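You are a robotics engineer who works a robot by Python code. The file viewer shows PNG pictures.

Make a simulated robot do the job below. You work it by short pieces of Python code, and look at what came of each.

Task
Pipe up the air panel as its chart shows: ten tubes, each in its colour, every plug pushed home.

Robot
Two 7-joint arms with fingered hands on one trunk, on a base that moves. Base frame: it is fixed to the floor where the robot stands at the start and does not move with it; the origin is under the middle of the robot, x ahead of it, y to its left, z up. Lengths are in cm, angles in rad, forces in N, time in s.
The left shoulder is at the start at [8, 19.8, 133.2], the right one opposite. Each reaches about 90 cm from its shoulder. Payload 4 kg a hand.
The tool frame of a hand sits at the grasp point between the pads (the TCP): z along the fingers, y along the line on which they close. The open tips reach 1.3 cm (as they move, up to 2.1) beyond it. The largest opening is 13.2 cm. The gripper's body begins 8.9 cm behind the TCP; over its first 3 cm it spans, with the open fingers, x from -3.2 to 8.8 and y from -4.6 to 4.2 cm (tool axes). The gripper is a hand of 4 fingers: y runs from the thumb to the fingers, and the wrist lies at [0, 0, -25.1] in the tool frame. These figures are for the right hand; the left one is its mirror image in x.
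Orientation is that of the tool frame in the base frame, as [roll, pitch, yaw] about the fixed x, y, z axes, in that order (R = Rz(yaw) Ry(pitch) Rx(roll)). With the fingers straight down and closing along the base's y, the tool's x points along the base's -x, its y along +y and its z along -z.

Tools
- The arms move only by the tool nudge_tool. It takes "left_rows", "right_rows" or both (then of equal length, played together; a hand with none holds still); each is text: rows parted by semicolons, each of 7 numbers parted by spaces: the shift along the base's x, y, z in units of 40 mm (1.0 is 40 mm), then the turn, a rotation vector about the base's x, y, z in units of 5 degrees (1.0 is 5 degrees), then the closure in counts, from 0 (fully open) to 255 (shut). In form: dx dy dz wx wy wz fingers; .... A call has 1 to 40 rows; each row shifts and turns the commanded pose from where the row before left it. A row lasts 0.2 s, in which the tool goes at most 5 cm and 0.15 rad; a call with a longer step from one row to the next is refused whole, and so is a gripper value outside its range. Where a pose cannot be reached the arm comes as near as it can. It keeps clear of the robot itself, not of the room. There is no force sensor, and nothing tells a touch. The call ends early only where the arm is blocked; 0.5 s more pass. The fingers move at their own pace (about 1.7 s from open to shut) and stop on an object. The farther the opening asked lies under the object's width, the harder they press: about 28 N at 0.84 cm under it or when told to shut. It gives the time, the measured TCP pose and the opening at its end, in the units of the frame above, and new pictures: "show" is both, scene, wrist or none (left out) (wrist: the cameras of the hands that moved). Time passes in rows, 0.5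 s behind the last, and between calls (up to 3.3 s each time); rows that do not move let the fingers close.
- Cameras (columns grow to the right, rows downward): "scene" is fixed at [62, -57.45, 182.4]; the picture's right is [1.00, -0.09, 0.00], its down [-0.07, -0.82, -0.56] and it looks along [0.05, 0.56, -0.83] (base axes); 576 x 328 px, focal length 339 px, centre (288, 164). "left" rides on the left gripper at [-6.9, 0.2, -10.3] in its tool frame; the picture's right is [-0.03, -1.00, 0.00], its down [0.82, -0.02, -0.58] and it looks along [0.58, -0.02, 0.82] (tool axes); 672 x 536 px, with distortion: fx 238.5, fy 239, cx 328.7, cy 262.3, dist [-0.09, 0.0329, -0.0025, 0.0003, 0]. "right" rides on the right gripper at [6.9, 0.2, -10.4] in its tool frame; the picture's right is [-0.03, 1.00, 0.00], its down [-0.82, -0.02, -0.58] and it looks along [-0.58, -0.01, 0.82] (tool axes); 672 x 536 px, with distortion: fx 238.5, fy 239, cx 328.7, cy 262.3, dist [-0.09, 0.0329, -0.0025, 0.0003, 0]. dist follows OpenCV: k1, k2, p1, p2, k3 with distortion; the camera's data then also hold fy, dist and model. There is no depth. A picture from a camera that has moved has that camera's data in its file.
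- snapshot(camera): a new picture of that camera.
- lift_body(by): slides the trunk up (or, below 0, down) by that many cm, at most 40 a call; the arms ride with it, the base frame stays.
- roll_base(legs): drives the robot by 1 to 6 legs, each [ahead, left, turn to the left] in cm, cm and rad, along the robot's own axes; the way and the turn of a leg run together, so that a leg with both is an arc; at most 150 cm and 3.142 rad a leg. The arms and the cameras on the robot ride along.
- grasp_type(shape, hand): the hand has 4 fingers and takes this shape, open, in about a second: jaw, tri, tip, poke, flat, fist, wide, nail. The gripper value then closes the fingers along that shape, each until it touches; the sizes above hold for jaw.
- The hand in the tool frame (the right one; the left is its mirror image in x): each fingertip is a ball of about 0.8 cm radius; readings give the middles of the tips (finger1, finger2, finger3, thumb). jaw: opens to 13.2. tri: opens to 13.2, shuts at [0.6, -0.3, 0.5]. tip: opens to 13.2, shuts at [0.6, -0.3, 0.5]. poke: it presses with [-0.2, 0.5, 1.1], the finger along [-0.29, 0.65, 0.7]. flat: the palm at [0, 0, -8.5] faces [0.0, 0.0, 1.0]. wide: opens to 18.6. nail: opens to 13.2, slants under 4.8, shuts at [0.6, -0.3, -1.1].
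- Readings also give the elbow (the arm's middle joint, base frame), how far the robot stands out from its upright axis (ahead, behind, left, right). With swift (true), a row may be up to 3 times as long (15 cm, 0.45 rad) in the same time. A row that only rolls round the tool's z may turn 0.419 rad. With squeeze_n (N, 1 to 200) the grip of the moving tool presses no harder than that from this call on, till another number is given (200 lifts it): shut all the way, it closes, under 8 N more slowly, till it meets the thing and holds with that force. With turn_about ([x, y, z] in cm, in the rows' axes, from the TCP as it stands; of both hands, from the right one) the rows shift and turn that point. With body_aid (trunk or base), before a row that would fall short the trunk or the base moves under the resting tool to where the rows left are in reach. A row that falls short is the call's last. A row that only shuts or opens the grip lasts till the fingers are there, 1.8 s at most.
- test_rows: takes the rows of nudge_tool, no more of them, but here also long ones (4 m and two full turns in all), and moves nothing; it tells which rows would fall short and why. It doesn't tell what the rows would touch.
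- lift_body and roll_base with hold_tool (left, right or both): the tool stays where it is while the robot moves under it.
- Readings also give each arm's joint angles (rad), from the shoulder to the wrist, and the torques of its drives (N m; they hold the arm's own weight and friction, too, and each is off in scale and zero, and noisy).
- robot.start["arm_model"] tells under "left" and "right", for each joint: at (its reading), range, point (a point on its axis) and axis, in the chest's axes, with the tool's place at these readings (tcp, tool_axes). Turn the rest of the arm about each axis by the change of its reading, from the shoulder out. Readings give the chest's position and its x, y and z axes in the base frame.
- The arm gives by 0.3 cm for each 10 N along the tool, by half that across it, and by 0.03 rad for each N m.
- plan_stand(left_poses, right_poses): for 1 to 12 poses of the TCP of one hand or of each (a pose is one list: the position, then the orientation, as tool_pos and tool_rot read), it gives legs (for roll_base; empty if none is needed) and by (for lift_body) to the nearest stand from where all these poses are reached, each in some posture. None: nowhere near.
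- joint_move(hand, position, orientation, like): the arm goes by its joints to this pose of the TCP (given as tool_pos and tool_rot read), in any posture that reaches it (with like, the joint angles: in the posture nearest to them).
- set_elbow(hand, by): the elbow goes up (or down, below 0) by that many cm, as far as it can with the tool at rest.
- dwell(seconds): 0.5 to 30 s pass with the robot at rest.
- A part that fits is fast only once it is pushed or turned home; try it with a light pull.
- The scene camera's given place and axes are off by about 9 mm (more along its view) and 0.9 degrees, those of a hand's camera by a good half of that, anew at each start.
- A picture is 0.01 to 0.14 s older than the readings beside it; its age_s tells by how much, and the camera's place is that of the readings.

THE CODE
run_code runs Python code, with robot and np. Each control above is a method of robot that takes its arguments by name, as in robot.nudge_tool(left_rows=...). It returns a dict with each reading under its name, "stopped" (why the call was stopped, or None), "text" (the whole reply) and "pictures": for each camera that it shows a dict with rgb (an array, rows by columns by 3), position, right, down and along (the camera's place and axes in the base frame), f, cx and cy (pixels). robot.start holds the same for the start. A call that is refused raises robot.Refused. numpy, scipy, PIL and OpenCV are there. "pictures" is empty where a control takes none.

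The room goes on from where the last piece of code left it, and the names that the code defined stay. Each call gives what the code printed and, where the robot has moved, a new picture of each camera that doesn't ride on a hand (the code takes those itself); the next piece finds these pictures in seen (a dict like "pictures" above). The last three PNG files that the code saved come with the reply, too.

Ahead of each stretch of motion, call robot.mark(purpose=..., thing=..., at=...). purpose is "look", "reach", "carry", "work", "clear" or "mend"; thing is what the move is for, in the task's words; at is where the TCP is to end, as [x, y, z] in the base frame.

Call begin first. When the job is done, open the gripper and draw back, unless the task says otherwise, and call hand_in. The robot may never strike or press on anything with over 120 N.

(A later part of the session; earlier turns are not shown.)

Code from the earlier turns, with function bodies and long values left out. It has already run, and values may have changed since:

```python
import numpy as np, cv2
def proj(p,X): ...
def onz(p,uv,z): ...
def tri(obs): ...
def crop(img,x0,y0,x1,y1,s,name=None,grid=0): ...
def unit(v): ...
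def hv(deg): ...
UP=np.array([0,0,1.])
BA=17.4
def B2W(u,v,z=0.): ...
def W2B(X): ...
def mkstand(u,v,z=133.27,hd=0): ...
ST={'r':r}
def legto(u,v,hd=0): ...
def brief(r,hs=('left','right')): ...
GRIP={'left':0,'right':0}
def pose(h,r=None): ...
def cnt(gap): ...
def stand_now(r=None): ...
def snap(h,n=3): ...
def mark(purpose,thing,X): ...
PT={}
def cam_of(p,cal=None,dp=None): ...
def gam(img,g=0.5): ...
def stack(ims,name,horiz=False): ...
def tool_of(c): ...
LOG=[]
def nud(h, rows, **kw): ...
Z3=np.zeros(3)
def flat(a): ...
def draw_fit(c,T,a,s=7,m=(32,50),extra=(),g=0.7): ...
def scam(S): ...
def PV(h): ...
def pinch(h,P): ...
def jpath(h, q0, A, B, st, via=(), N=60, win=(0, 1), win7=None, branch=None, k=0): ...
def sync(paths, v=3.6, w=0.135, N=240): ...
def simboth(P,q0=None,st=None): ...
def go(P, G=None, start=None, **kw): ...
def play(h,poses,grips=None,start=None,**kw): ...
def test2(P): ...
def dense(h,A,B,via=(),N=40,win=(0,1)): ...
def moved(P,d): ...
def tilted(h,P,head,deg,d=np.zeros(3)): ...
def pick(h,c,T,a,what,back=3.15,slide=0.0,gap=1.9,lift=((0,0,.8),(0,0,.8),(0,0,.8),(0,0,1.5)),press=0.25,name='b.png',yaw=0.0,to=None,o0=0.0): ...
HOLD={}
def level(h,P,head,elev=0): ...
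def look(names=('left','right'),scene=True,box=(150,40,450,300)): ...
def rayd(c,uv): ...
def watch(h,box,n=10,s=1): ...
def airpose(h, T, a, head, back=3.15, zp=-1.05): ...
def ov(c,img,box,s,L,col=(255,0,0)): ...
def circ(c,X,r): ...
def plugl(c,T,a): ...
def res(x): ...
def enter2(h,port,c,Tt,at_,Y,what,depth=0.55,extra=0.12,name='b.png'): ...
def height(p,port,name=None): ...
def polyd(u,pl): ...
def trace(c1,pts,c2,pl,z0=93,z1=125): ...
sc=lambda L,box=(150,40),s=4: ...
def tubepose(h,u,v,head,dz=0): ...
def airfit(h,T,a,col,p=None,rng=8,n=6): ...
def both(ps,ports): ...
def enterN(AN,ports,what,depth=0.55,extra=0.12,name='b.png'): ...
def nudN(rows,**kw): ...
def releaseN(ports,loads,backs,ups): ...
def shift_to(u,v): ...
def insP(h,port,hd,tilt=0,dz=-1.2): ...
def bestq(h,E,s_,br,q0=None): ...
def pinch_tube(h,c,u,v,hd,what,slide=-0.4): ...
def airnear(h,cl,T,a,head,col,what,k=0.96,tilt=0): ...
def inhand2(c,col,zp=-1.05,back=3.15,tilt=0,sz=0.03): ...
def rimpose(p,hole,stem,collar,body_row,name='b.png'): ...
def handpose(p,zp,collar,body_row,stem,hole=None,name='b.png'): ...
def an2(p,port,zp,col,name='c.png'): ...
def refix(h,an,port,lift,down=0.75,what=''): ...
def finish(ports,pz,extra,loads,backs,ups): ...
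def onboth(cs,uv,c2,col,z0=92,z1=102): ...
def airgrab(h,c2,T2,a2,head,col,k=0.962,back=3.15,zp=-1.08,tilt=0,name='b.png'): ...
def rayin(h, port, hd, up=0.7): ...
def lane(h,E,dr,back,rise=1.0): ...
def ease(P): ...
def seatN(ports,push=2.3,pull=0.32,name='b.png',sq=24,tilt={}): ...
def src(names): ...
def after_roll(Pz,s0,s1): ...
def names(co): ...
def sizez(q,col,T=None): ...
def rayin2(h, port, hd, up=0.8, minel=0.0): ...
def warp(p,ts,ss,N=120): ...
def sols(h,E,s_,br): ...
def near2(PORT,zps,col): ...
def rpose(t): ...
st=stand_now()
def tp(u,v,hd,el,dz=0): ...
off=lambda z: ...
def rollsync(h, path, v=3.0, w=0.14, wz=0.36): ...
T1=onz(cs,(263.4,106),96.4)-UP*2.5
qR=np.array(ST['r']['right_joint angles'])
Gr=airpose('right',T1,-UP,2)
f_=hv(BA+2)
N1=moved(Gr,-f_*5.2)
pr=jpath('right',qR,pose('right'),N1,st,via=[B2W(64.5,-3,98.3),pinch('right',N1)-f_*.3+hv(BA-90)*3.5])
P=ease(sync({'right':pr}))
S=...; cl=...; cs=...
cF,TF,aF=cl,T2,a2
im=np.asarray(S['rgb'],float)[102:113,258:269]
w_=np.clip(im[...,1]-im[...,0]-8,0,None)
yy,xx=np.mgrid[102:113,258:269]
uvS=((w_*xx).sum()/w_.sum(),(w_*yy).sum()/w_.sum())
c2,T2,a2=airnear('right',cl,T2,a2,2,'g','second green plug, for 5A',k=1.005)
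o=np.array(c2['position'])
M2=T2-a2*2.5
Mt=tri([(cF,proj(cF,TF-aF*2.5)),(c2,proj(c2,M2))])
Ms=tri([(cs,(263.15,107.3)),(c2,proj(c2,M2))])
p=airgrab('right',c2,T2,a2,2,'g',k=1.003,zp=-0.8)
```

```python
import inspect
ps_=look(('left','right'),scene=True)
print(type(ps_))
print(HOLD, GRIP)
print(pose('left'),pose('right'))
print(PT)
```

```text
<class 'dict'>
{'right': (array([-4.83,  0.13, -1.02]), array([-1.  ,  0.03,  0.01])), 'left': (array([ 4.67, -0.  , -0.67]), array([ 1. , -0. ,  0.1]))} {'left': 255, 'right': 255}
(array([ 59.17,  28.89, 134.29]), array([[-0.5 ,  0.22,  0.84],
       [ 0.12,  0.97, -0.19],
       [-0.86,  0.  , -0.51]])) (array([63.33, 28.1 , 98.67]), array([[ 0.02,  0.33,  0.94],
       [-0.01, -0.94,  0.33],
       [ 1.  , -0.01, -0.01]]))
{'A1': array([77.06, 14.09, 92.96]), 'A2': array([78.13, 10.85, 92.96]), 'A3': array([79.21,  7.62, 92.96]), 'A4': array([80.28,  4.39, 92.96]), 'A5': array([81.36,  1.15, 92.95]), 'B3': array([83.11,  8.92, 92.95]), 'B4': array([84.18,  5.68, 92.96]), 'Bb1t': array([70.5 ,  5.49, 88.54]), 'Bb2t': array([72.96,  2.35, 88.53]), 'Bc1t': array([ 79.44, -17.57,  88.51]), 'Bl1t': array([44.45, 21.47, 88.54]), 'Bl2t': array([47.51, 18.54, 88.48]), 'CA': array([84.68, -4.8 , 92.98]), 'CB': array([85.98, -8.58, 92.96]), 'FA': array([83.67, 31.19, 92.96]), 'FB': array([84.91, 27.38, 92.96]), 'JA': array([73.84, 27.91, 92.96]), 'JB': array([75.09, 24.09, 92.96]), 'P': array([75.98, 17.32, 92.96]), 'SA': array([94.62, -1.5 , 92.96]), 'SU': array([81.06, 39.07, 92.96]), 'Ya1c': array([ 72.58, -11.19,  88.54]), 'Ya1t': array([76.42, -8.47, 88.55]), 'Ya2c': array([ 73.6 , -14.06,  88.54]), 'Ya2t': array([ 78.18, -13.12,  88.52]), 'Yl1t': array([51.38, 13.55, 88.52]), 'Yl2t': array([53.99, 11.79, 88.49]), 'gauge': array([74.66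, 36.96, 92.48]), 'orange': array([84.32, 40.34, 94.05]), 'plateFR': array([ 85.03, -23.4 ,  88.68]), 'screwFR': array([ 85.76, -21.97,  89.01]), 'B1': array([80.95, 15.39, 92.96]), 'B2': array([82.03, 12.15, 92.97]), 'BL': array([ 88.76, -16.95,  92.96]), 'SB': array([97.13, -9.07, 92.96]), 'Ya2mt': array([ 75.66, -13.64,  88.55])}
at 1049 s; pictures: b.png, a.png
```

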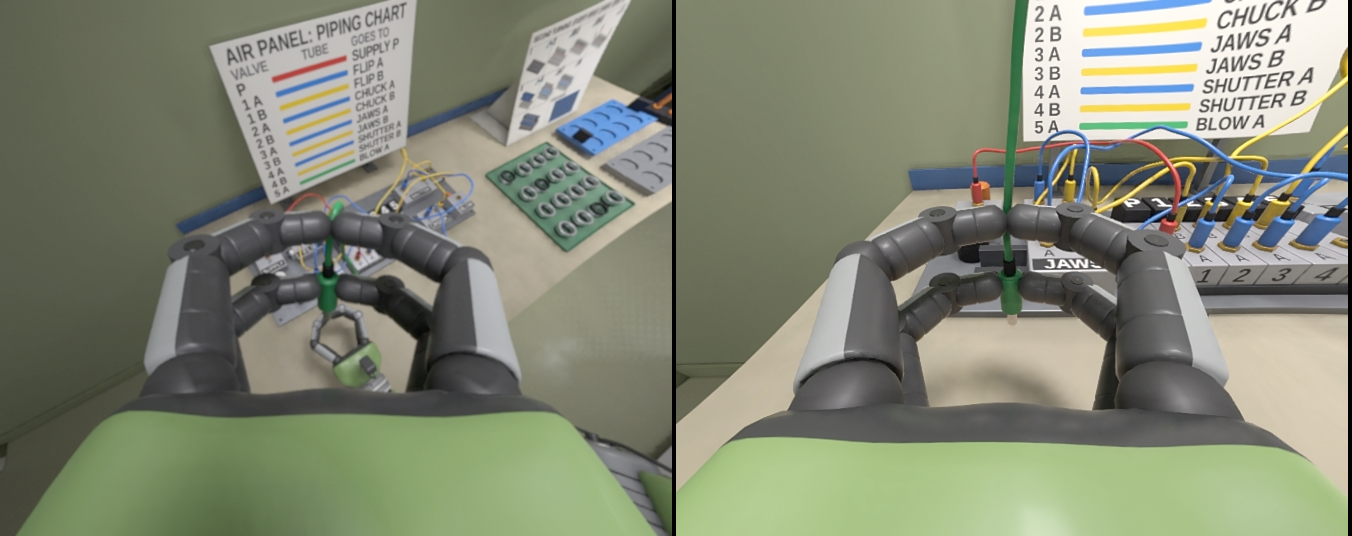

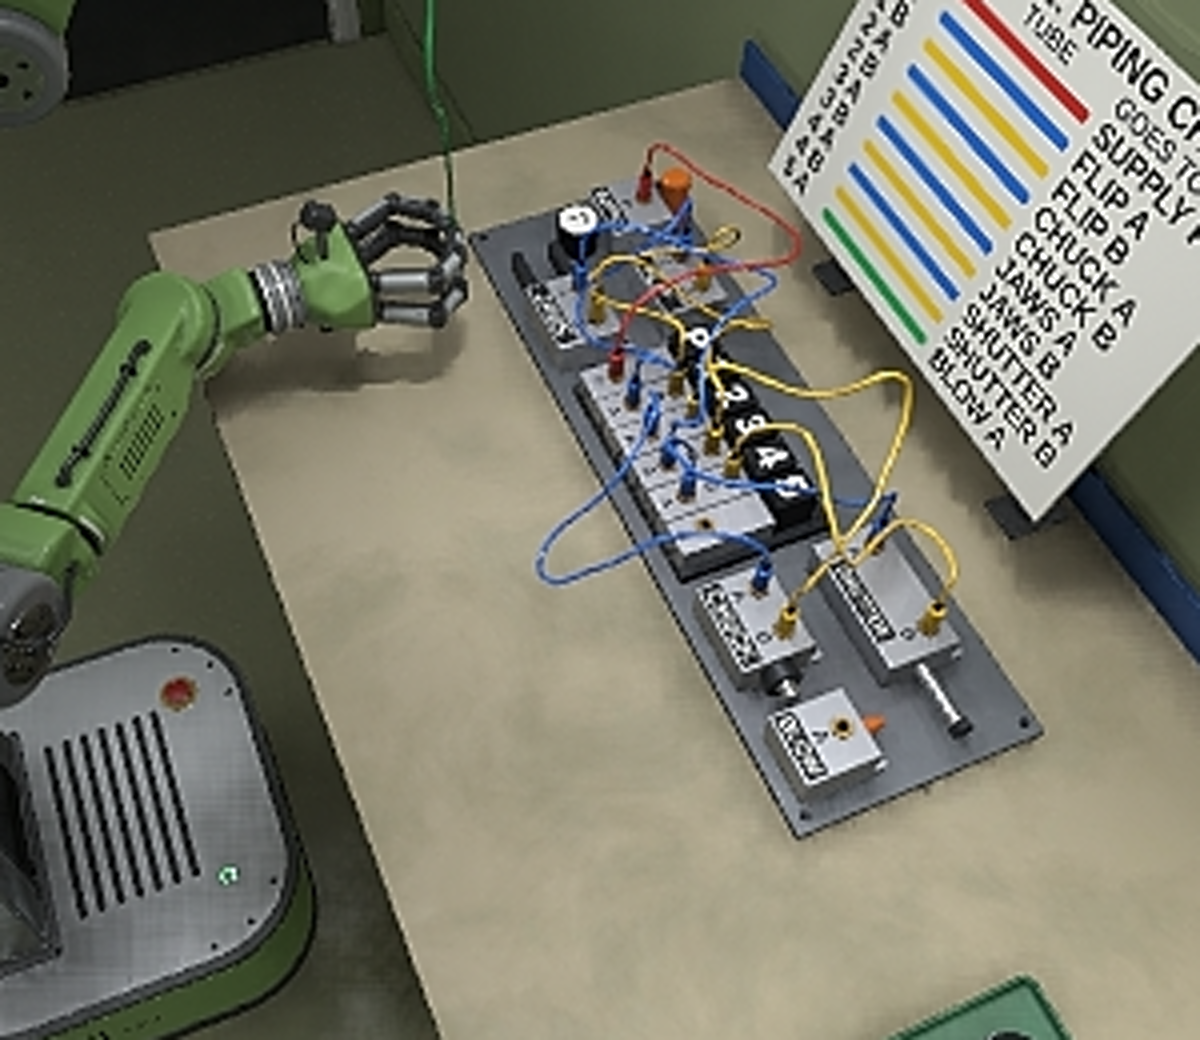

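```python
ims=[]
PP={}
for h in ('left','right'):
    p=snap(h,10);PP[h]=p
    print(h, sizez(p,'g'), ST['r'][h+'_finger_gap'], ST['r'][h+'_fingertips'])
    ims.append(crop(gam(p['rgb'],.6),290,195,375,335,7))
stack(ims,'b.png',True)
print(W2B(T2),W2B(a2),W2B(np.array(c2['position'])), W2B(tool_of(c2)[0]))
print(PV('right'),PV('left'))
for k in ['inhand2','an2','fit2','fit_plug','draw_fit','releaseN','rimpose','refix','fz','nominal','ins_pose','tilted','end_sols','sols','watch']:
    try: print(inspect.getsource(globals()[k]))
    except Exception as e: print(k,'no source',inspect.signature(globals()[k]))
```

```text
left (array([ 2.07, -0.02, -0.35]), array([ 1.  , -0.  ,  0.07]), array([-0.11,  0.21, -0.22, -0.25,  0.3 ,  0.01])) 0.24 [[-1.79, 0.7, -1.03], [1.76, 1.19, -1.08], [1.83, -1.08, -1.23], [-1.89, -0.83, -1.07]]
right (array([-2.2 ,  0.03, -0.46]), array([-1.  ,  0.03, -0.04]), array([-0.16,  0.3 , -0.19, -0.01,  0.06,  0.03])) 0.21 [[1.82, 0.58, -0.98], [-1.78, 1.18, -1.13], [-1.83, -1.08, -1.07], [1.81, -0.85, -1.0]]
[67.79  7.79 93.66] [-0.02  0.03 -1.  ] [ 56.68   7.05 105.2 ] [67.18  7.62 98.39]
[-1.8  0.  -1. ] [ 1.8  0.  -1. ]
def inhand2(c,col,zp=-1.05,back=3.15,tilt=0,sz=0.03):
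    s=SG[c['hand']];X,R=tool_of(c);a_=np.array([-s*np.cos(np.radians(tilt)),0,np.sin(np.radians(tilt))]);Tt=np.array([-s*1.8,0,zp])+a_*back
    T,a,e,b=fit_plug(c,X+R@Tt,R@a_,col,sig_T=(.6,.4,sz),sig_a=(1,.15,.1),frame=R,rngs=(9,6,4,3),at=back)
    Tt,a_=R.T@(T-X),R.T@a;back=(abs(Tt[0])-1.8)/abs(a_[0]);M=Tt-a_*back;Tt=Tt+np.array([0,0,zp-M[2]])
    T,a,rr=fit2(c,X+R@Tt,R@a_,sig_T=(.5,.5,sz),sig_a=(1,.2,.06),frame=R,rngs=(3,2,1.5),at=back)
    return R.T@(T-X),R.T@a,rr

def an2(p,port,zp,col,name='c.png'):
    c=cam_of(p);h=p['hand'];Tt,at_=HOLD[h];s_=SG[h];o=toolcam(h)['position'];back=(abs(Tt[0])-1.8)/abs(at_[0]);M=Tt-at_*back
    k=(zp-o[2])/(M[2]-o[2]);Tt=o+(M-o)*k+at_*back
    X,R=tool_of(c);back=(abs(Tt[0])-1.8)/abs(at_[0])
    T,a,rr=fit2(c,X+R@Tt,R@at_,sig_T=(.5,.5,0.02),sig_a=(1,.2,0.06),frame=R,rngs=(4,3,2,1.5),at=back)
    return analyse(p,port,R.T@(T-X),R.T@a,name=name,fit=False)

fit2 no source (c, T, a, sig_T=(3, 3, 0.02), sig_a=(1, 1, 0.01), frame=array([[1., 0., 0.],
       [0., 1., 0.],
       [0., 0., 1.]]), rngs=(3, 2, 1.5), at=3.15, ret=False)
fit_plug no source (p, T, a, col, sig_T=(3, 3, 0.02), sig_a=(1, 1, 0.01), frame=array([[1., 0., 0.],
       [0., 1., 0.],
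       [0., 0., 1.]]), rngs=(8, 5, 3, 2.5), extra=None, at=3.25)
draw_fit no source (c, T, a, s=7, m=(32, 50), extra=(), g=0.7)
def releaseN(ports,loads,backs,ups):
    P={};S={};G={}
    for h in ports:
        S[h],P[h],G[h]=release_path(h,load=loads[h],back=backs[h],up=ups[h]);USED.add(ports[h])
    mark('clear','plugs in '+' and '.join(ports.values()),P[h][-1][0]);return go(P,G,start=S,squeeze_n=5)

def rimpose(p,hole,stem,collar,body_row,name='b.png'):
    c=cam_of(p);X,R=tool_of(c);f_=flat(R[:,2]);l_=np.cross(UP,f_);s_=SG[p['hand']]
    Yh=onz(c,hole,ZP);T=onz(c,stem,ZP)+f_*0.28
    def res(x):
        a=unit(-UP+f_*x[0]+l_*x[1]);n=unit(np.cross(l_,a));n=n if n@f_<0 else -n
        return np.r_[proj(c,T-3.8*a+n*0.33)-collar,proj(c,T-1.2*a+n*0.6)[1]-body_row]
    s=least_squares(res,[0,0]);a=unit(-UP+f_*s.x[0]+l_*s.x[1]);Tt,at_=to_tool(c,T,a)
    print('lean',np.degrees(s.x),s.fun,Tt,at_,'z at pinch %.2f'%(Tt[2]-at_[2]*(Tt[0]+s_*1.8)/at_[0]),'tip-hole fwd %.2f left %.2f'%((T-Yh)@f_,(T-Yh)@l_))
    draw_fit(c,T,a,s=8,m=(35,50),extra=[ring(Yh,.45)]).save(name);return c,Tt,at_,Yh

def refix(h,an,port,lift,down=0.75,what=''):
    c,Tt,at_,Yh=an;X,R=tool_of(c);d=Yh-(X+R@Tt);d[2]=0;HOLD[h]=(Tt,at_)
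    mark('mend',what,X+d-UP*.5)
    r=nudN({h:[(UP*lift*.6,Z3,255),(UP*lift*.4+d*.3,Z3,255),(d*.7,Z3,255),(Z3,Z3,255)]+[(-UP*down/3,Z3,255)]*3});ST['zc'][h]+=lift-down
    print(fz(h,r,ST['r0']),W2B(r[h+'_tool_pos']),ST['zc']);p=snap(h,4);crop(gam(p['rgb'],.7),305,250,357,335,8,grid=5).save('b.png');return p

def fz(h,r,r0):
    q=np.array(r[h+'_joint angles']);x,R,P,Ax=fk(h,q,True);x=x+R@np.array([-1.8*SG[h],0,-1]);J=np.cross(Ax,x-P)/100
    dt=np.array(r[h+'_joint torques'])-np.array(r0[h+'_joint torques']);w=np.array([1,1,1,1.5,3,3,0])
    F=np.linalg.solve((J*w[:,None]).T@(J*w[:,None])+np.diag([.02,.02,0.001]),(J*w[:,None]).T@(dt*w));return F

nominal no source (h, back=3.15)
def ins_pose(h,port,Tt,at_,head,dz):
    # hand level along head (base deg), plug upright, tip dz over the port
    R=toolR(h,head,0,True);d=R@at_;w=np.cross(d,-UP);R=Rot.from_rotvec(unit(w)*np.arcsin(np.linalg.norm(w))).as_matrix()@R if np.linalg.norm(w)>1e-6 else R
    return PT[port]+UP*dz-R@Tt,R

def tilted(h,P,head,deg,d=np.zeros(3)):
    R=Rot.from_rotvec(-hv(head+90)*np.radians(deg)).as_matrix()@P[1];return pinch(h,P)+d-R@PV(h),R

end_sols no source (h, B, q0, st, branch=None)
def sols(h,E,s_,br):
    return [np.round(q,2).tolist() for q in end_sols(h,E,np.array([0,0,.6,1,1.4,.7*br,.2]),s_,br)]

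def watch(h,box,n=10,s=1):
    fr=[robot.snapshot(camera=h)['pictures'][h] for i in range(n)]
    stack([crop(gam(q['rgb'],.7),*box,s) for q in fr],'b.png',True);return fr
at 1057 s; pictures: b.png
```

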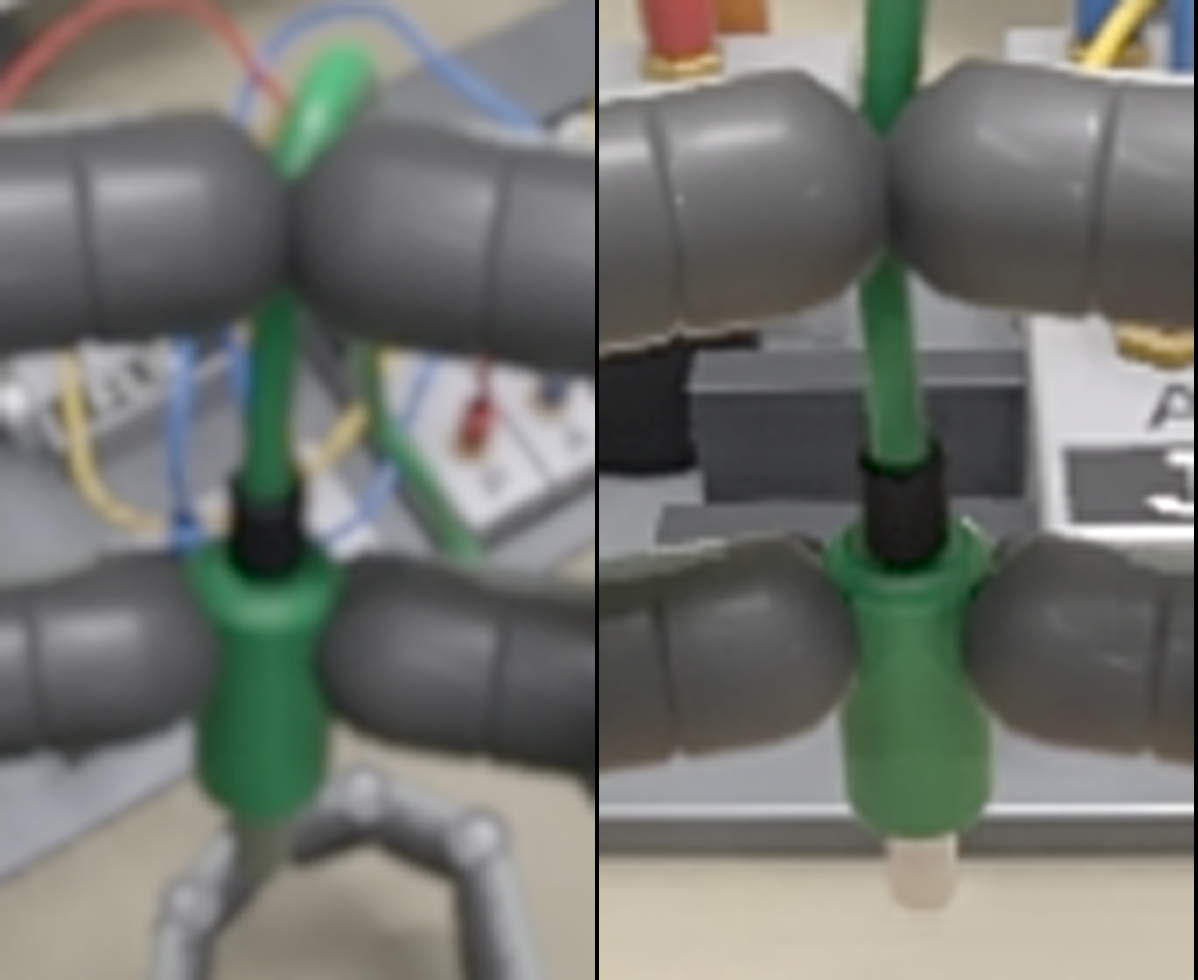

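```python
h='right';X,R=pose(h);f_=flat(R[:,2]);N1=(X+f_*0.22,R)
cH=cam_of(PP['right']);Tt_h,at_h,rr=inhand2(cH,'g',zp=-0.5);Xh,Rh=tool_of(cH);TH=Xh+Rh@Tt_h;aH=Rh@at_h
print('held tip',W2B(TH),W2B(aH),Tt_h,at_h,rr)
mark('mend','green plug: pinch it deeper',N1[0])
play(h,[(X,R),(X,R),N1,N1],[cnt(1.9)]*4,start=(X,R))
r=robot.dwell(seconds=5);ST['r']=r
c3,T3,a3,p3=airfit(h,TH-f_*0.2,aH,'g',n=12)
X3,R3=tool_of(c3);print('size fit',W2B(T3),W2B(a3),'tool',R3.T@(T3-a3*3.15-X3))
o3=np.array(c3['position']);k=(TH[2]-o3[2])/(T3[2]-o3[2]);T3h=o3+(T3-o3)*k;print('same height',k,W2B(T3h),'tool',R3.T@(T3h-a3*3.15-X3))
print(r['right_fingertips'])
stack([draw_fit(c3,T3,a3,s=6),crop(gam(p3['rgb'],.6),280,195,385,335,5)],'b.png',True)
```

```text
held tip [68.03  7.64 93.25] [-0.05 -0.02 -1.  ] [-5.31  0.12 -0.63] [-1.    0.03 -0.04] [-0.15  0.33 -0.17 -0.01  0.1   0.01]
right t 1058.5 at [68.92  8.   98.68] err [-0.14  0.11  0.01] 0.4 deg gap 1.98 q [-0.88 -0.36  0.48  1.5   1.37  0.99 -0.33]
size fit [67.8   7.77 93.55] [-0.03  0.01 -1.  ] tool [-1.9   0.16 -1.1 ]
same height 1.0262444802215467 [68.05  7.78 93.25] tool [-2.2   0.17 -0.85]
[[1.76, 1.66, -1.09], [-1.79, 1.77, -1.08], [-1.85, -1.83, -1.03], [1.86, -1.75, -1.14]]
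at 1065 s; pictures: scene, b.png
```

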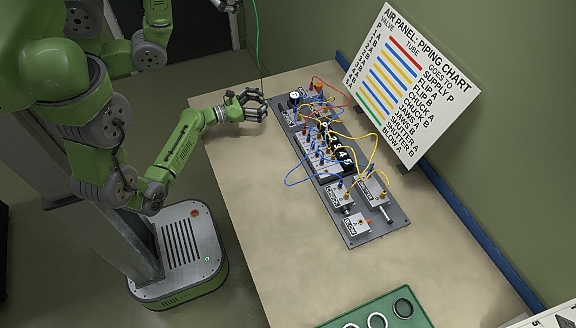

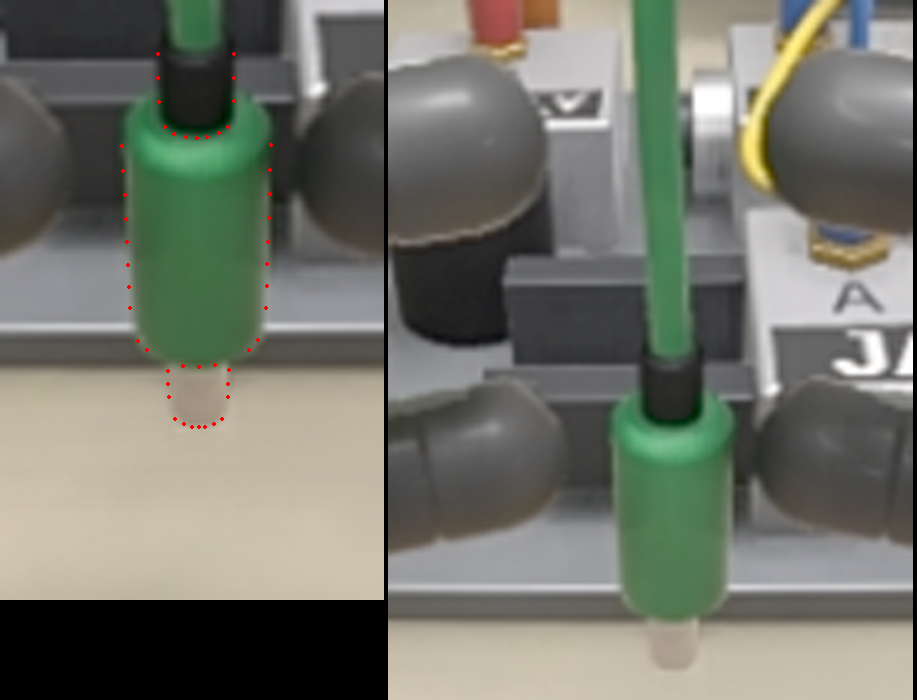

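```python
h='right';X,R=tool_of(c3);N2=(X+R@np.array([-0.22,0.12,0.24]),R)
print(W2B(N2[0]),W2B(X))
play(h,[N2,N2,N2],[cnt(1.9)]*3,start=(X,R))
c4,T4,a4,p4=airfit(h,T3,a3,'g',n=12)
X4,R4=tool_of(c4);print('size fit',W2B(T4),W2B(a4),'tool',R4.T@(T4-a4*3.15-X4))
o4=np.array(c4['position']);k=(TH[2]-o4[2])/(T4[2]-o4[2]);T4h=o4+(T4-o4)*k;print('same height',k,W2B(T4h),'tool',R4.T@(T4h-a4*3.15-X4))
print(W2B(X4))
stack([draw_fit(c4,T4,a4,s=6),crop(gam(p4['rgb'],.6),280,195,385,335,5)],'b.png',True)
```

```text
[69.26  7.8  98.36] [69.02  7.91 98.59]
right t 1068.2 at [69.29  7.64 98.52] err [ 0.03 -0.16  0.16] 0.2 deg gap 1.98 q [-0.87 -0.36  0.48  1.49  1.37  0.98 -0.32]
size fit [67.82  7.74 93.64] [-0.04  0.01 -1.  ] tool [-1.72 -0.   -1.32]
same height 1.0337316572394006 [68.12  7.76 93.25] tool [-2.11 -0.01 -1.  ]
[69.28  7.73 98.49]
at 1068 s; pictures: scene, b.png
```

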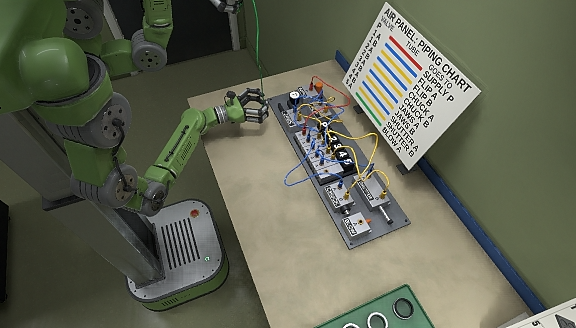

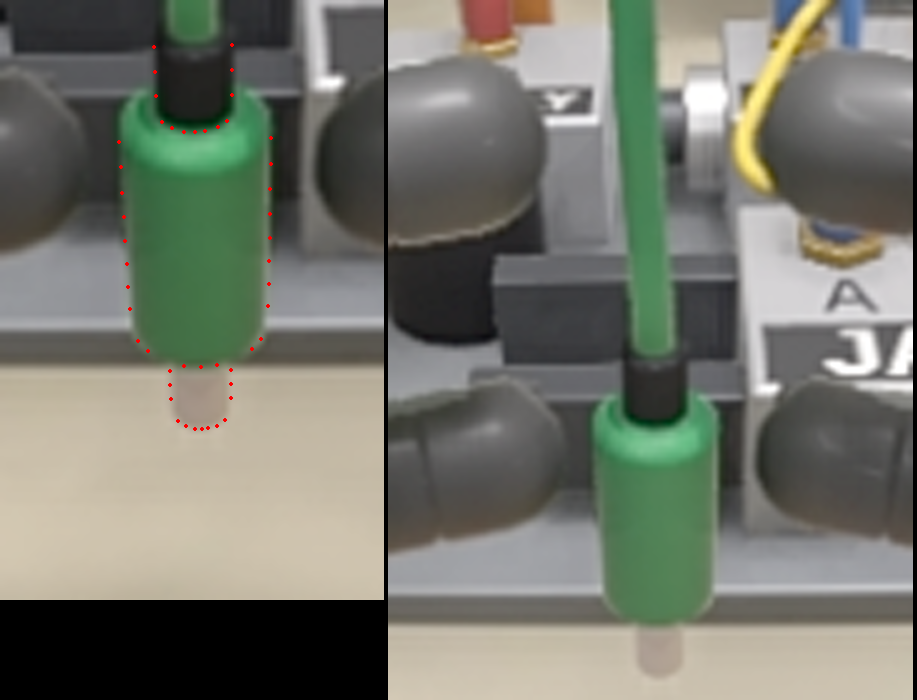

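```python
h='right'
r=nud(h,[(Z3,Z3,255)]*3,squeeze_n=5);print(r['right_fingertips'])
p=snap(h,10);PP[h]=p;print(sizez(p,'g'))
c=cam_of(p);Tt,at_,rr=inhand2(c,'g',zp=-1.0);print(Tt,at_,rr);X,R=tool_of(c)
stack([draw_fit(c,X+R@Tt,R@at_,s=6,m=(45,60)),crop(gam(p['rgb'],.6),290,195,375,335,6)],'b.png',True)
```

```text
right t 1070.1 None at B [69.28  7.64 98.53] gap 0.35 tq [-0.35, 5.82, 9.36, 6.66, -0.68, -0.29, 0.01]
[[1.75, 0.71, -0.95], [-1.78, 1.32, -1.03], [-1.85, -1.15, -1.15], [1.78, -0.97, -1.04]]
(array([-2.12,  0.15, -1.04]), array([-0.99,  0.  , -0.1 ]), array([ 0.19,  0.22, -0.36,  0.08, -0.29,  0.12]))
[-5.25  0.16 -1.36] [-0.99  0.   -0.1 ] [ 0.19  0.22 -0.36  0.07 -0.29  0.13]
at 1071 s; pictures: scene, b.png
```

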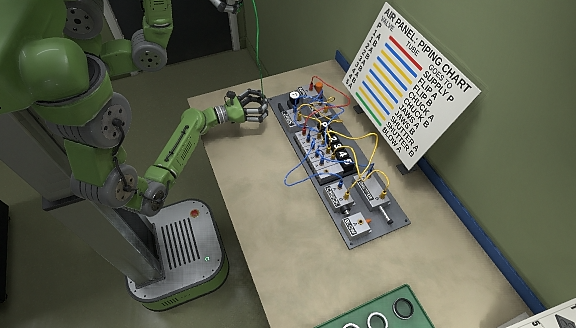

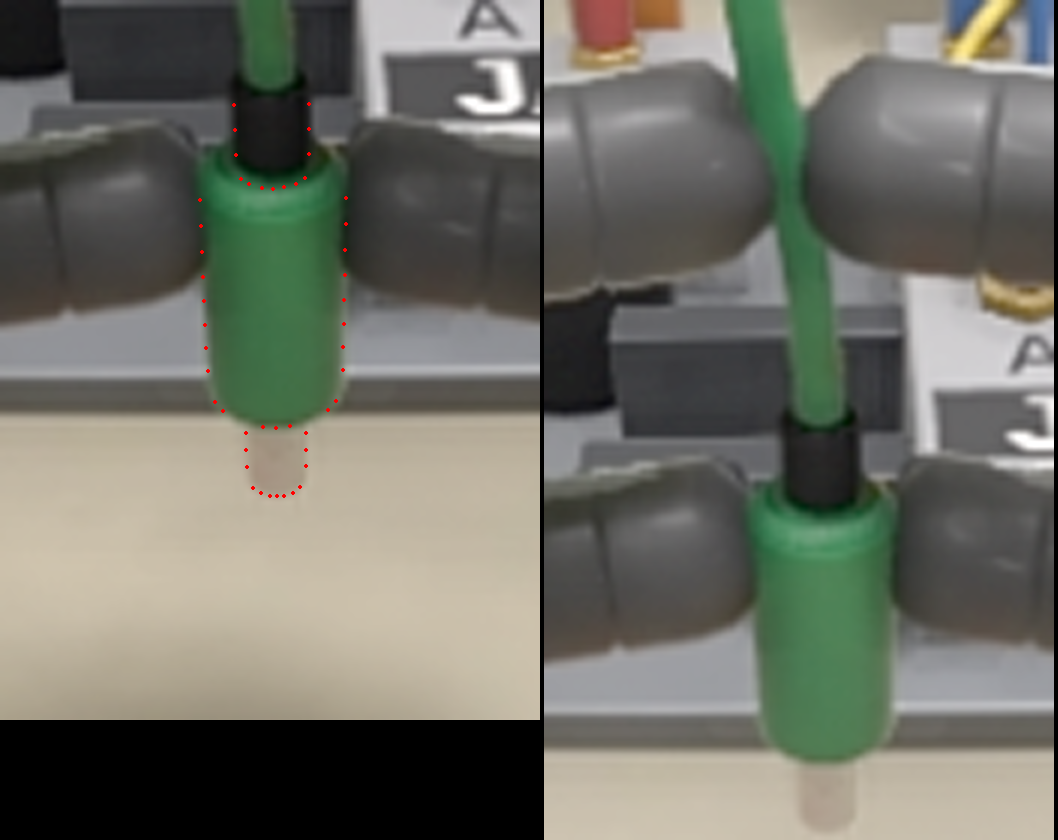

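```python
HOLD['right']=(Tt,at_)
cL=cam_of(PP['left']);TtL,atL,rr=inhand2(cL,'g',zp=-0.52);print(TtL,atL,rr);HOLD['left']=(TtL,atL)
st=stand_now();print(st,W2B(np.r_[st[0],st[1],0]))
s1=mkstand(16.5,-48,st[3])
for hd in (18,22,26):
    E,dr=rayin2('right','A5',hd,minel=0);print('R',hd,W2B(E[0]),np.degrees(np.arcsin(-E[1][2,2])),sols('right',E,s1,1))
for hd in (-26,-30,-35):
    E,dr=rayin2('left','BL',hd,minel=0);print('L',hd,W2B(E[0]),np.degrees(np.arcsin(-E[1][2,2])),sols('left',E,s1,-1))
print(ST['r']['left_joint angles'],ST['r']['right_joint angles'],W2B(ST['r']['left_elbow']),W2B(ST['r']['right_elbow']))
import dis
print(jpath.__doc__, sync.__doc__, simboth.__doc__)
print([k for k in ST['r'].keys()])
```

```text
[ 5.07 -0.04 -0.25] [ 1.   -0.01  0.08] [-0.12  0.26 -0.15 -0.25  0.35 -0.  ]
(14.74, 8.11, 0.306, 132.95) [16.49  3.33  0.  ]
R 18 [ 78.55 -22.78  99.  ] -6.132679108397723e-08 [[-0.88, 0.21, 0.94, 0.06, 0.86, 0.75, 0.43]]
R 22 [ 78.52 -22.73  99.  ] -6.132679108823926e-08 [[-0.85, 0.14, 0.92, 0.22, 0.88, 0.61, 0.45]]
R 26 [ 78.49 -22.69  99.  ] -6.1326790555118e-08 [[-0.82, 0.09, 0.94, 0.27, 0.8, 0.51, 0.57]]
L -26 [ 79.8  -42.68  98.79] 4.717376202340371 [[-0.12, -0.32, 0.55, 1.43, 1.17, -0.42, 0.61]]
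L -30 [ 79.8  -42.68  98.79] 4.717376202340372 [[-0.07, -0.32, 0.6, 1.38, 1.35, -0.54, 0.49]]
L -35 [ 79.8  -42.69  98.79] 4.717376202340371 [[-0.01, -0.44, 0.94, 1.06, 1.61, -0.68, 0.28]]
[-0.105, -0.251, 1.681, 1.532, 1.389, -2.531, 2.496] [-0.873, -0.356, 0.482, 1.491, 1.368, 0.979, -0.319] [ 37.46  21.64 118.1 ] [ 24.39 -16.61 100.92]
None None None
['stopped', 'text', 't', 'left_tool_pos', 'left_tool_rot', 'left_finger_gap', 'left_shape', 'left_fingertips', 'left_joint angles', 'left_joint torques', 'left_elbow', 'right_tool_pos', 'right_tool_rot', 'right_finger_gap', 'right_shape', 'right_fingertips', 'right_joint angles', 'right_joint torques', 'right_elbow', "right joints allow a turn about the tool's z of", 'trunk travel left (down, up)', 'robot x, y, heading', 'stands out', 'chest position', 'chest axes', 'pictures']
at 1071 s; pictures: none, as the robot has not moved
```

```python
am=robot.start['arm_model']
for h in am:
    if h in('left','right'):
        print(h);print(am[h])
for v in (-44,-46,-48):
    s1=mkstand(16.8,v,st[3])
    E,dr=rayin2('right','A5',22,minel=0);Ed=moved(E,-UP*2.6)
    print(v,'R',bestq('right',Ed,s1,1,np.array(ST['r']['right_joint angles'])),sols('right',Ed,s1,1))
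    E,dr=rayin2('left','BL',-32,minel=0);Ed=moved(E,-UP*2.6)
    print(v,'L',sols('left',Ed,s1,-1))
print(ST['r']['text'])
```

```text
left
{'at': [-0.11886, -1.02713, 1.65998, 1.41215, 1.9045, 2.79881, -2.6892], 'range': [[-1.8675, 1.8675], [-1.15192, 2.16421], [-0.45379, 1.65806], [0.03491, 2.56563], [-2.86234, 2.86234], [-2.86234, 2.86234], [-3.00197, 3.00197]], 'point': [[7.88, 19.74, 10.03], [7.89, 19.74, 0.02], [-6.38, 21.45, -8.68], [6.38, 19.93, -20.08], [16.64, 18.7, -18.82], [34.96, 16.51, -9.33], [34.97, 16.51, -16.33]], 'axis': [[-0.0009, -0.0001, 1.0], [-0.1186, -0.9929, -0.0002], [-0.1186, -0.9929, -0.0002], [-0.1186, -0.9929, -0.0002], [-0.883, 0.1055, -0.4573], [-0.7796, 0.3786, 0.4989], [-0.0014, 0.0004, 1.0]], 'slides': [False, False, False, False, False, False, False], 'tcp': [35.0, 16.5, -34.46], 'tool_axes': [[-1.0, -0.0002, -0.0014], [-0.0002, 1.0, -0.0004], [0.0014, -0.0004, -1.0]]}
right
{'at': [-0.27349, -0.86289, 1.62822, 1.29503, 1.84708, 2.86007, 0.54978], 'range': [[-1.8675, 1.8675], [-1.15192, 2.16421], [-0.45379, 1.65806], [0.03491, 2.56563], [-2.86234, 2.86234], [-2.86234, 2.86234], [-3.00197, 3.00197]], 'point': [[7.88, -19.76, 10.02], [7.89, -19.76, 0.02], [-4.39, -23.21, -10.91], [9.32, -19.36, -20.51], [19.25, -16.58, -19.09], [36.87, -11.63, -9.32], [36.88, -11.63, -16.32]], 'axis': [[0.0009, 0.0001, -1.0], [0.2702, -0.9628, 0.0002], [0.2702, -0.9628, 0.0002], [0.2702, -0.9628, 0.0002], [0.8493, 0.2384, 0.471], [0.7388, 0.4525, -0.4994], [0.001, 0.0002, -1.0]], 'slides': [False, False, False, False, False, False, False], 'tcp': [36.9, -11.63, -34.46], 'tool_axes': [[-1.0, 0.0001, -0.001], [0.0001, 1.0, 0.0002], [0.001, 0.0002, -1.0]]}
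-44 R [-0.79, 0.04, 0.71, 0.61, 0.97, 0.51, 0.38] [[-0.79, 0.01, 0.87, 0.41, 0.84, 0.55, 0.5]]
-44 L [[-0.16, -0.11, 0.21, 1.53, 1.33, -0.47, 0.47]]
-46 R [-0.83, 0.35, 0.02, 1.11, 1.24, 0.5, 0.1] [[-0.83, 0.11, 0.93, 0.17, 0.73, 0.64, 0.59]]
-46 L [[-0.1, -0.21, 0.4, 1.42, 1.44, -0.52, 0.38]]
-48 R [-0.85, 0.48, -0.13, 1.11, 1.2, 0.54, 0.12] [[-0.85, 0.32, 0.24, 0.87, 1.13, 0.55, 0.2]]
-48 L [[-0.05, -0.3, 0.59, 1.29, 1.55, -0.58, 0.3]]
t: 1070.1
left_tool_pos: [59.16, 28.89, 134.29]
left_tool_rot: [3.134, 1.03, 2.911]
left_finger_gap: 0.24
left_shape: nail
left_fingertips: [[-1.79, 0.7, -1.03], [1.76, 1.19, -1.08], [1.83, -1.08, -1.23], [-1.88, -0.74, -1.09]]
left_joint angles: [-0.105, -0.251, 1.681, 1.532, 1.389, -2.531, 2.496]
left_joint torques: [1.62, 8.77, 9.08, 3.22, 0.13, 0.47, 0.04]
left_elbow: [29.28, 31.85, 118.1]
right_tool_pos: [63.82, 28.01, 98.53]
right_tool_rot: [-2.396, -1.552, -0.408]
right_finger_gap: 0.35
right_shape: nail
right_fingertips: [[1.75, 0.71, -0.95], [-1.78, 1.32, -1.03], [-1.85, -1.15, -1.15], [1.78, -0.97, -1.04]]
right_joint angles: [-0.873, -0.356, 0.482, 1.491, 1.368, 0.979, -0.319]
right_joint torques: [-0.35, 5.82, 9.36, 6.66, -0.68, -0.29, 0.01]
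right_elbow: [28.24, -8.56, 100.92]
right joints allow a turn about the tool's z of: [3.316, -3.142]
trunk travel left (down, up): [-74.2, 9.8]
robot x, y, heading: [14.59, 8.46, 0.306]
stands out: [52.8, 27.5, 27.5, 32.3]
chest position: [14.74, 8.11, 132.95]
chest axes: [[0.9549, 0.2968, -0.0013], [-0.2968, 0.9549, -0.0003], [0.0012, 0.0007, 1.0]]
at 1071 s; pictures: none, as the robot has not moved
```

```python
s1=mkstand(16.7,-47,st[3])
h='right';A=pose(h);q0=np.array(ST['r']['right_joint angles'])
post=level(h,B2W(64.8,-28.6)+UP*104,23,0)
pre=after_roll(post,s1,st);print(W2B(pre[0]),W2B(pinch(h,pre)))
pth=jpath(h,q0,A,pre,st,N=240)
print(type(pth),len(pth))
P=ease(sync({h:pth},v=3.0,w=0.125))
for Pz in P[h]: print(W2B(pinch(h,Pz)),np.round(np.degrees(np.arctan2(Pz[1][1,2],Pz[1][0,2]))-BA,1),np.round(np.degrees(np.arcsin(-Pz[1][2,2])),1),np.round(np.linalg.norm(pinch(h,Pz)-pinch('left',pose('left'))),1))
print(simboth(P));print(test2(P))
print(legto(16.7,-47))
```

```text
[ 65.47  22.24 105.8 ] [ 64.55  21.84 104.  ]
<class 'list'> 241
[67.63 10.01 97.96] 5.6 1.0 35.5
[67.01 12.38 99.17] 9.2 1.1 34.3
[ 66.4   14.75 100.38] 12.8 1.0 33.2
[ 65.78  17.11 101.58] 16.3 0.8 32.4
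[ 65.16  19.48 102.79] 19.8 0.5 31.7
[ 64.78  20.99 103.57] 23.1 -0.0 31.4
[ 64.55  21.84 104.  ] 23.1 -0.0 31.3
 right 7 err 0.02 end [-1.01 -0.32  0.64  1.49  1.7   0.75 -0.59] margin [0.86 0.79 0.97 1.05 1.16 1.92 2.41] minJ6 0.73 step 0.06
    over bench, panel [ 6.6 99. ]
  arms gap min 5.2 at 6, end 5.2
{'right': array([-1.01, -0.32,  0.64,  1.49,  1.7 ,  0.75, -0.59]), 'left': array([-0.1 , -0.25,  1.68,  1.53,  1.39, -2.53,  2.5 ])}
['every row is in reach']
True
[0.2, -50.7, -0.002]
at 1071 s; pictures: scene
```

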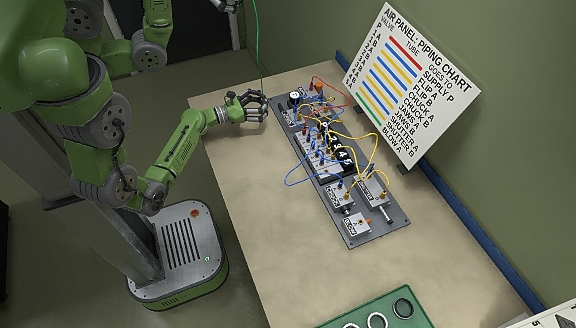

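```python
mark('carry','green tube to port 5A',P['right'][-1][0])
go(P,start={'right':A})
ps=look()
```

```text
right t 1072.5 at [ 65.44  22.33 105.8 ] err [-0.02  0.1  -0.  ] 0.2 deg gap 0.35 q [-1.02 -0.33  0.65  1.48  1.7   0.76 -0.59]
at 1072 s; pictures: scene, b.png, a.png
```

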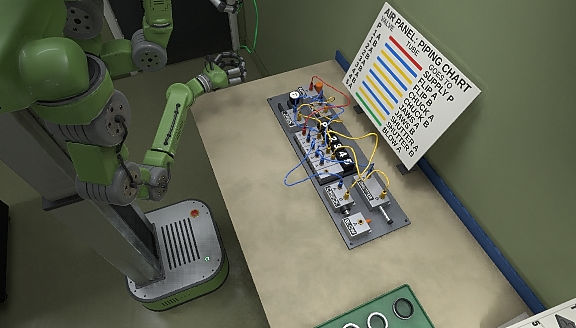

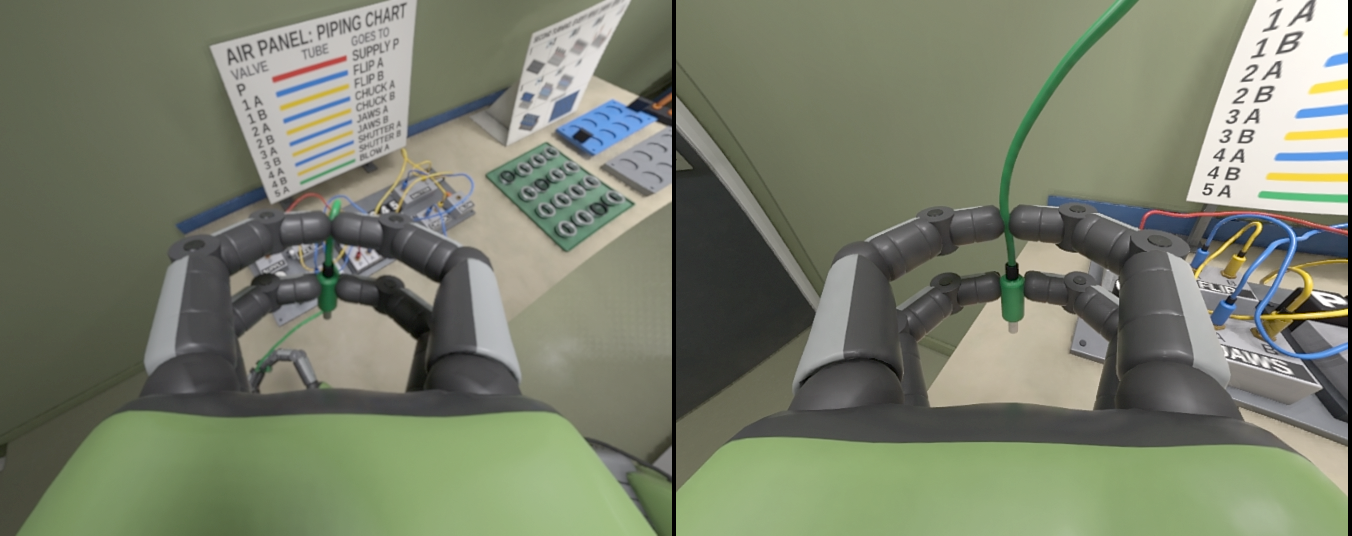

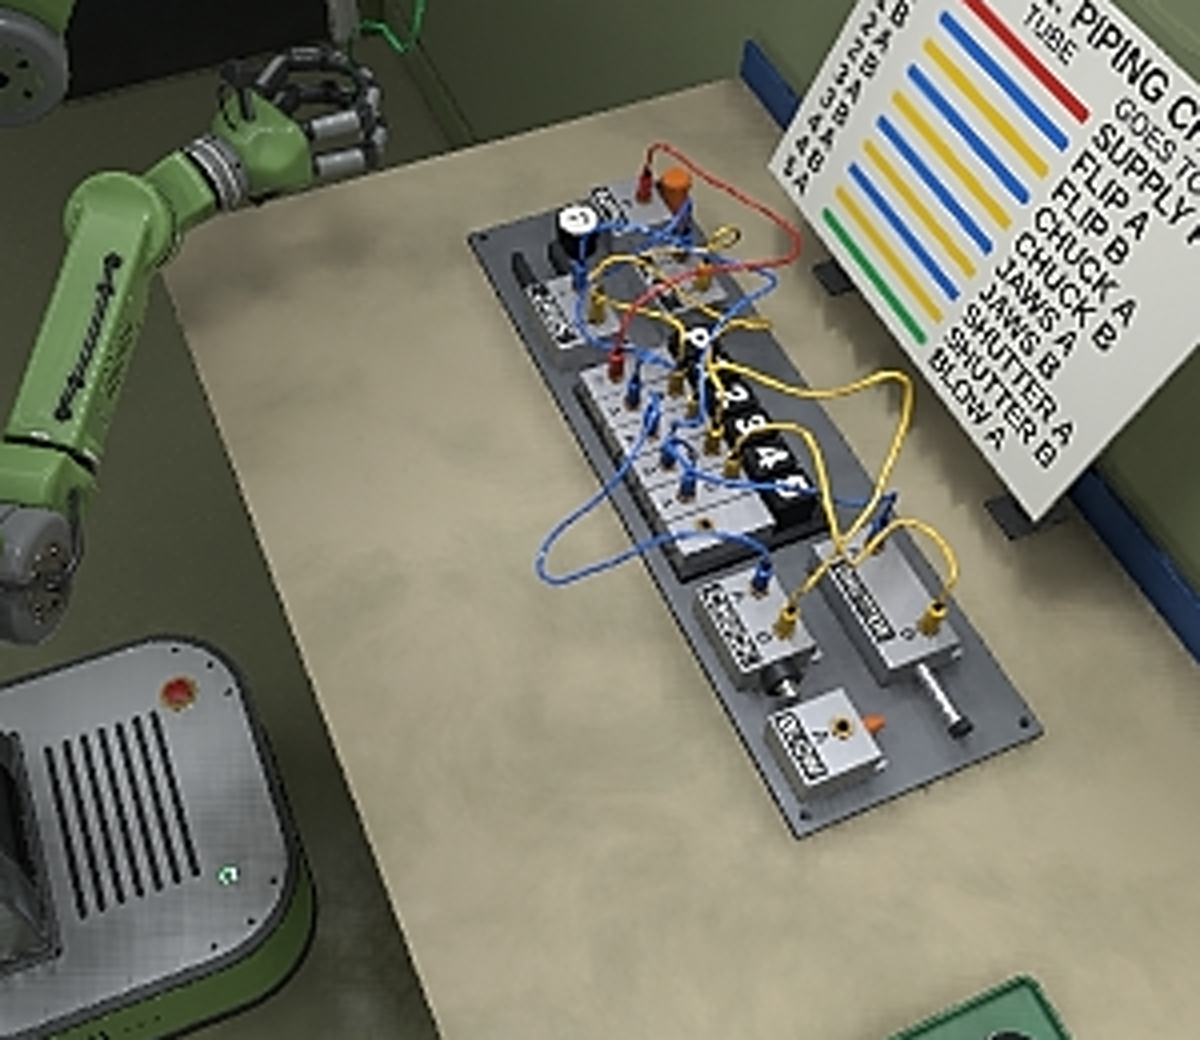

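```python
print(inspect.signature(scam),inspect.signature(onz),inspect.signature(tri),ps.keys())
cs=scam(ps['scene']) if 'scene' in ps else scam()
cl=cam_of(ps['left']);cr=cam_of(ps['right'])
for px in [(251.2,52.5),(245,46.5),(240.5,47),(255,42),(256,20)]:
    print(px)
    for z in (110,114,118,122,126,130):
        Y=onz(cs,px,z);print('   ',W2B(Y),np.round(proj(cl,Y)),np.round(proj(cr,Y)))
crop(gam(ps['left']['rgb'],.7),230,180,400,410,4,'b.png',grid=20)
```

```text
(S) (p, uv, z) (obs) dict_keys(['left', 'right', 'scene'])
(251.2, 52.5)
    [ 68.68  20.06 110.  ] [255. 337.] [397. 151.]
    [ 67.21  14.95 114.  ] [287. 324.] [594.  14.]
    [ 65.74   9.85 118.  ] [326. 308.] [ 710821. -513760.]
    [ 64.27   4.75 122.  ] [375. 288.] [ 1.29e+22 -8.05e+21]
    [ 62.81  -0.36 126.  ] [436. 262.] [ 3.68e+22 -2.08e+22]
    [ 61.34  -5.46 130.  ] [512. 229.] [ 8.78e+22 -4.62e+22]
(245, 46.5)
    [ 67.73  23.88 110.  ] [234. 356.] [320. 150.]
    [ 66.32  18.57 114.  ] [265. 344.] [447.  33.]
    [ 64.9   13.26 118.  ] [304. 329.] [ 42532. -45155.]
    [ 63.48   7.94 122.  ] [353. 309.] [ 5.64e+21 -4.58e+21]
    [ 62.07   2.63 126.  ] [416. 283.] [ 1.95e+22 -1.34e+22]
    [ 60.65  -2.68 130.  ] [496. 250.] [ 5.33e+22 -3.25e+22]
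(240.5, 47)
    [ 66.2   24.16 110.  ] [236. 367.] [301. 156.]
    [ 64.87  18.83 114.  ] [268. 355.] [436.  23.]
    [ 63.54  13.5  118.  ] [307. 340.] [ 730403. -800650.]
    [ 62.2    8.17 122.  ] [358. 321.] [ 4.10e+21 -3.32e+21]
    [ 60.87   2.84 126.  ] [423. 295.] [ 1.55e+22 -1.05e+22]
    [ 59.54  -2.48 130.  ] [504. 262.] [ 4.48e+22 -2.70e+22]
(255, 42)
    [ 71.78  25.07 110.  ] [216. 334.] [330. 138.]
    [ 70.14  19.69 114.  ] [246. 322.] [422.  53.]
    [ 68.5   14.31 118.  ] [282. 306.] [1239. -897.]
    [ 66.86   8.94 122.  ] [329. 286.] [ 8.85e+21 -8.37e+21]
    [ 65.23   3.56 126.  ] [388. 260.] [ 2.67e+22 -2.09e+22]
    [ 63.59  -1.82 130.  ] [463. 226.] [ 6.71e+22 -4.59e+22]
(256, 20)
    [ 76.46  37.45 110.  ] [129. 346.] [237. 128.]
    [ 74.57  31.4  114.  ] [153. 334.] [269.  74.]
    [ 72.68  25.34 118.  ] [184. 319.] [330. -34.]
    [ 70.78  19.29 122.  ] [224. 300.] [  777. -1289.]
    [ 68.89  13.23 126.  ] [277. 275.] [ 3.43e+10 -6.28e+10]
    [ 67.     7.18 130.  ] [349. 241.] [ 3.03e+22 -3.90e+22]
at 1072 s; pictures: b.png
```

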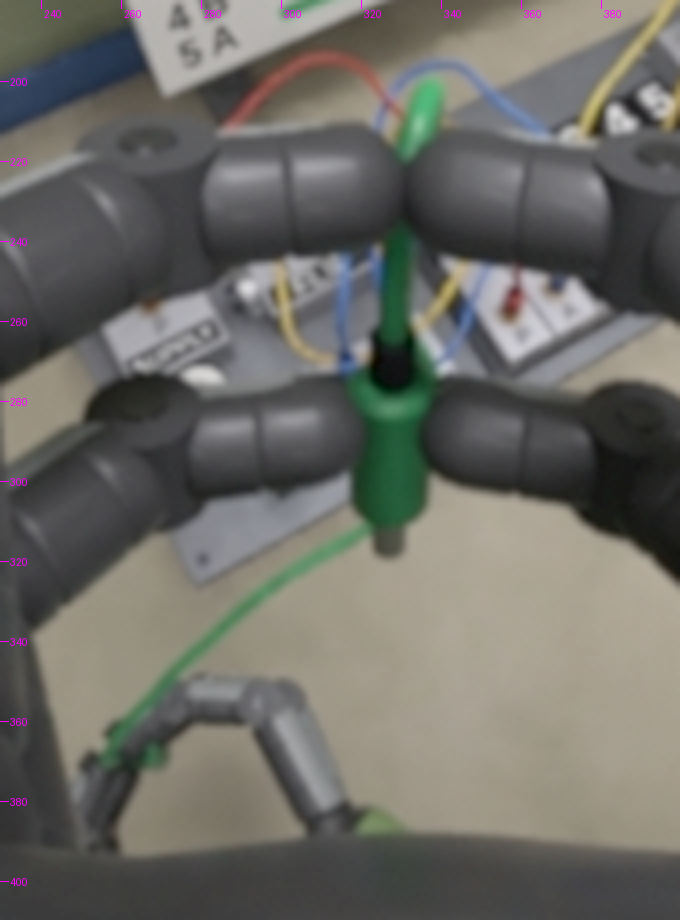

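```python
mark('carry','green tube to port 5A',post[0])
r=robot.roll_base(legs=[legto(16.7,-47)]);ST['r']=r;LOG.append(r);brief(r)
st=stand_now();print(st,W2B(np.r_[st[0],st[1],0]))
ps=look()
for h in ('left','right'): print(h,W2B(pinch(h,pose(h))))
```

```text
t 1077.7 stopped None base [29.45, -39.49, 0.305] chest z 133.04
left B [ 65.23 -39.77 134.28] rot [3.132, 1.03, 2.911] gap 0.24 q [-0.1  -0.25  1.68  1.53  1.39 -2.53  2.5 ]
right B [ 65.58 -27.62 105.87] rot [2.626, -1.569, 1.225] gap 0.35 q [-1.02 -0.33  0.65  1.48  1.7   0.75 -0.59]
(29.82, -39.25, 0.305, 133.04) [ 16.72 -46.37   0.  ]
left [ 63.69 -38.87 133.25]
right [ 64.66 -28.01 104.07]
at 1078 s; pictures: scene, b.png, a.png
```

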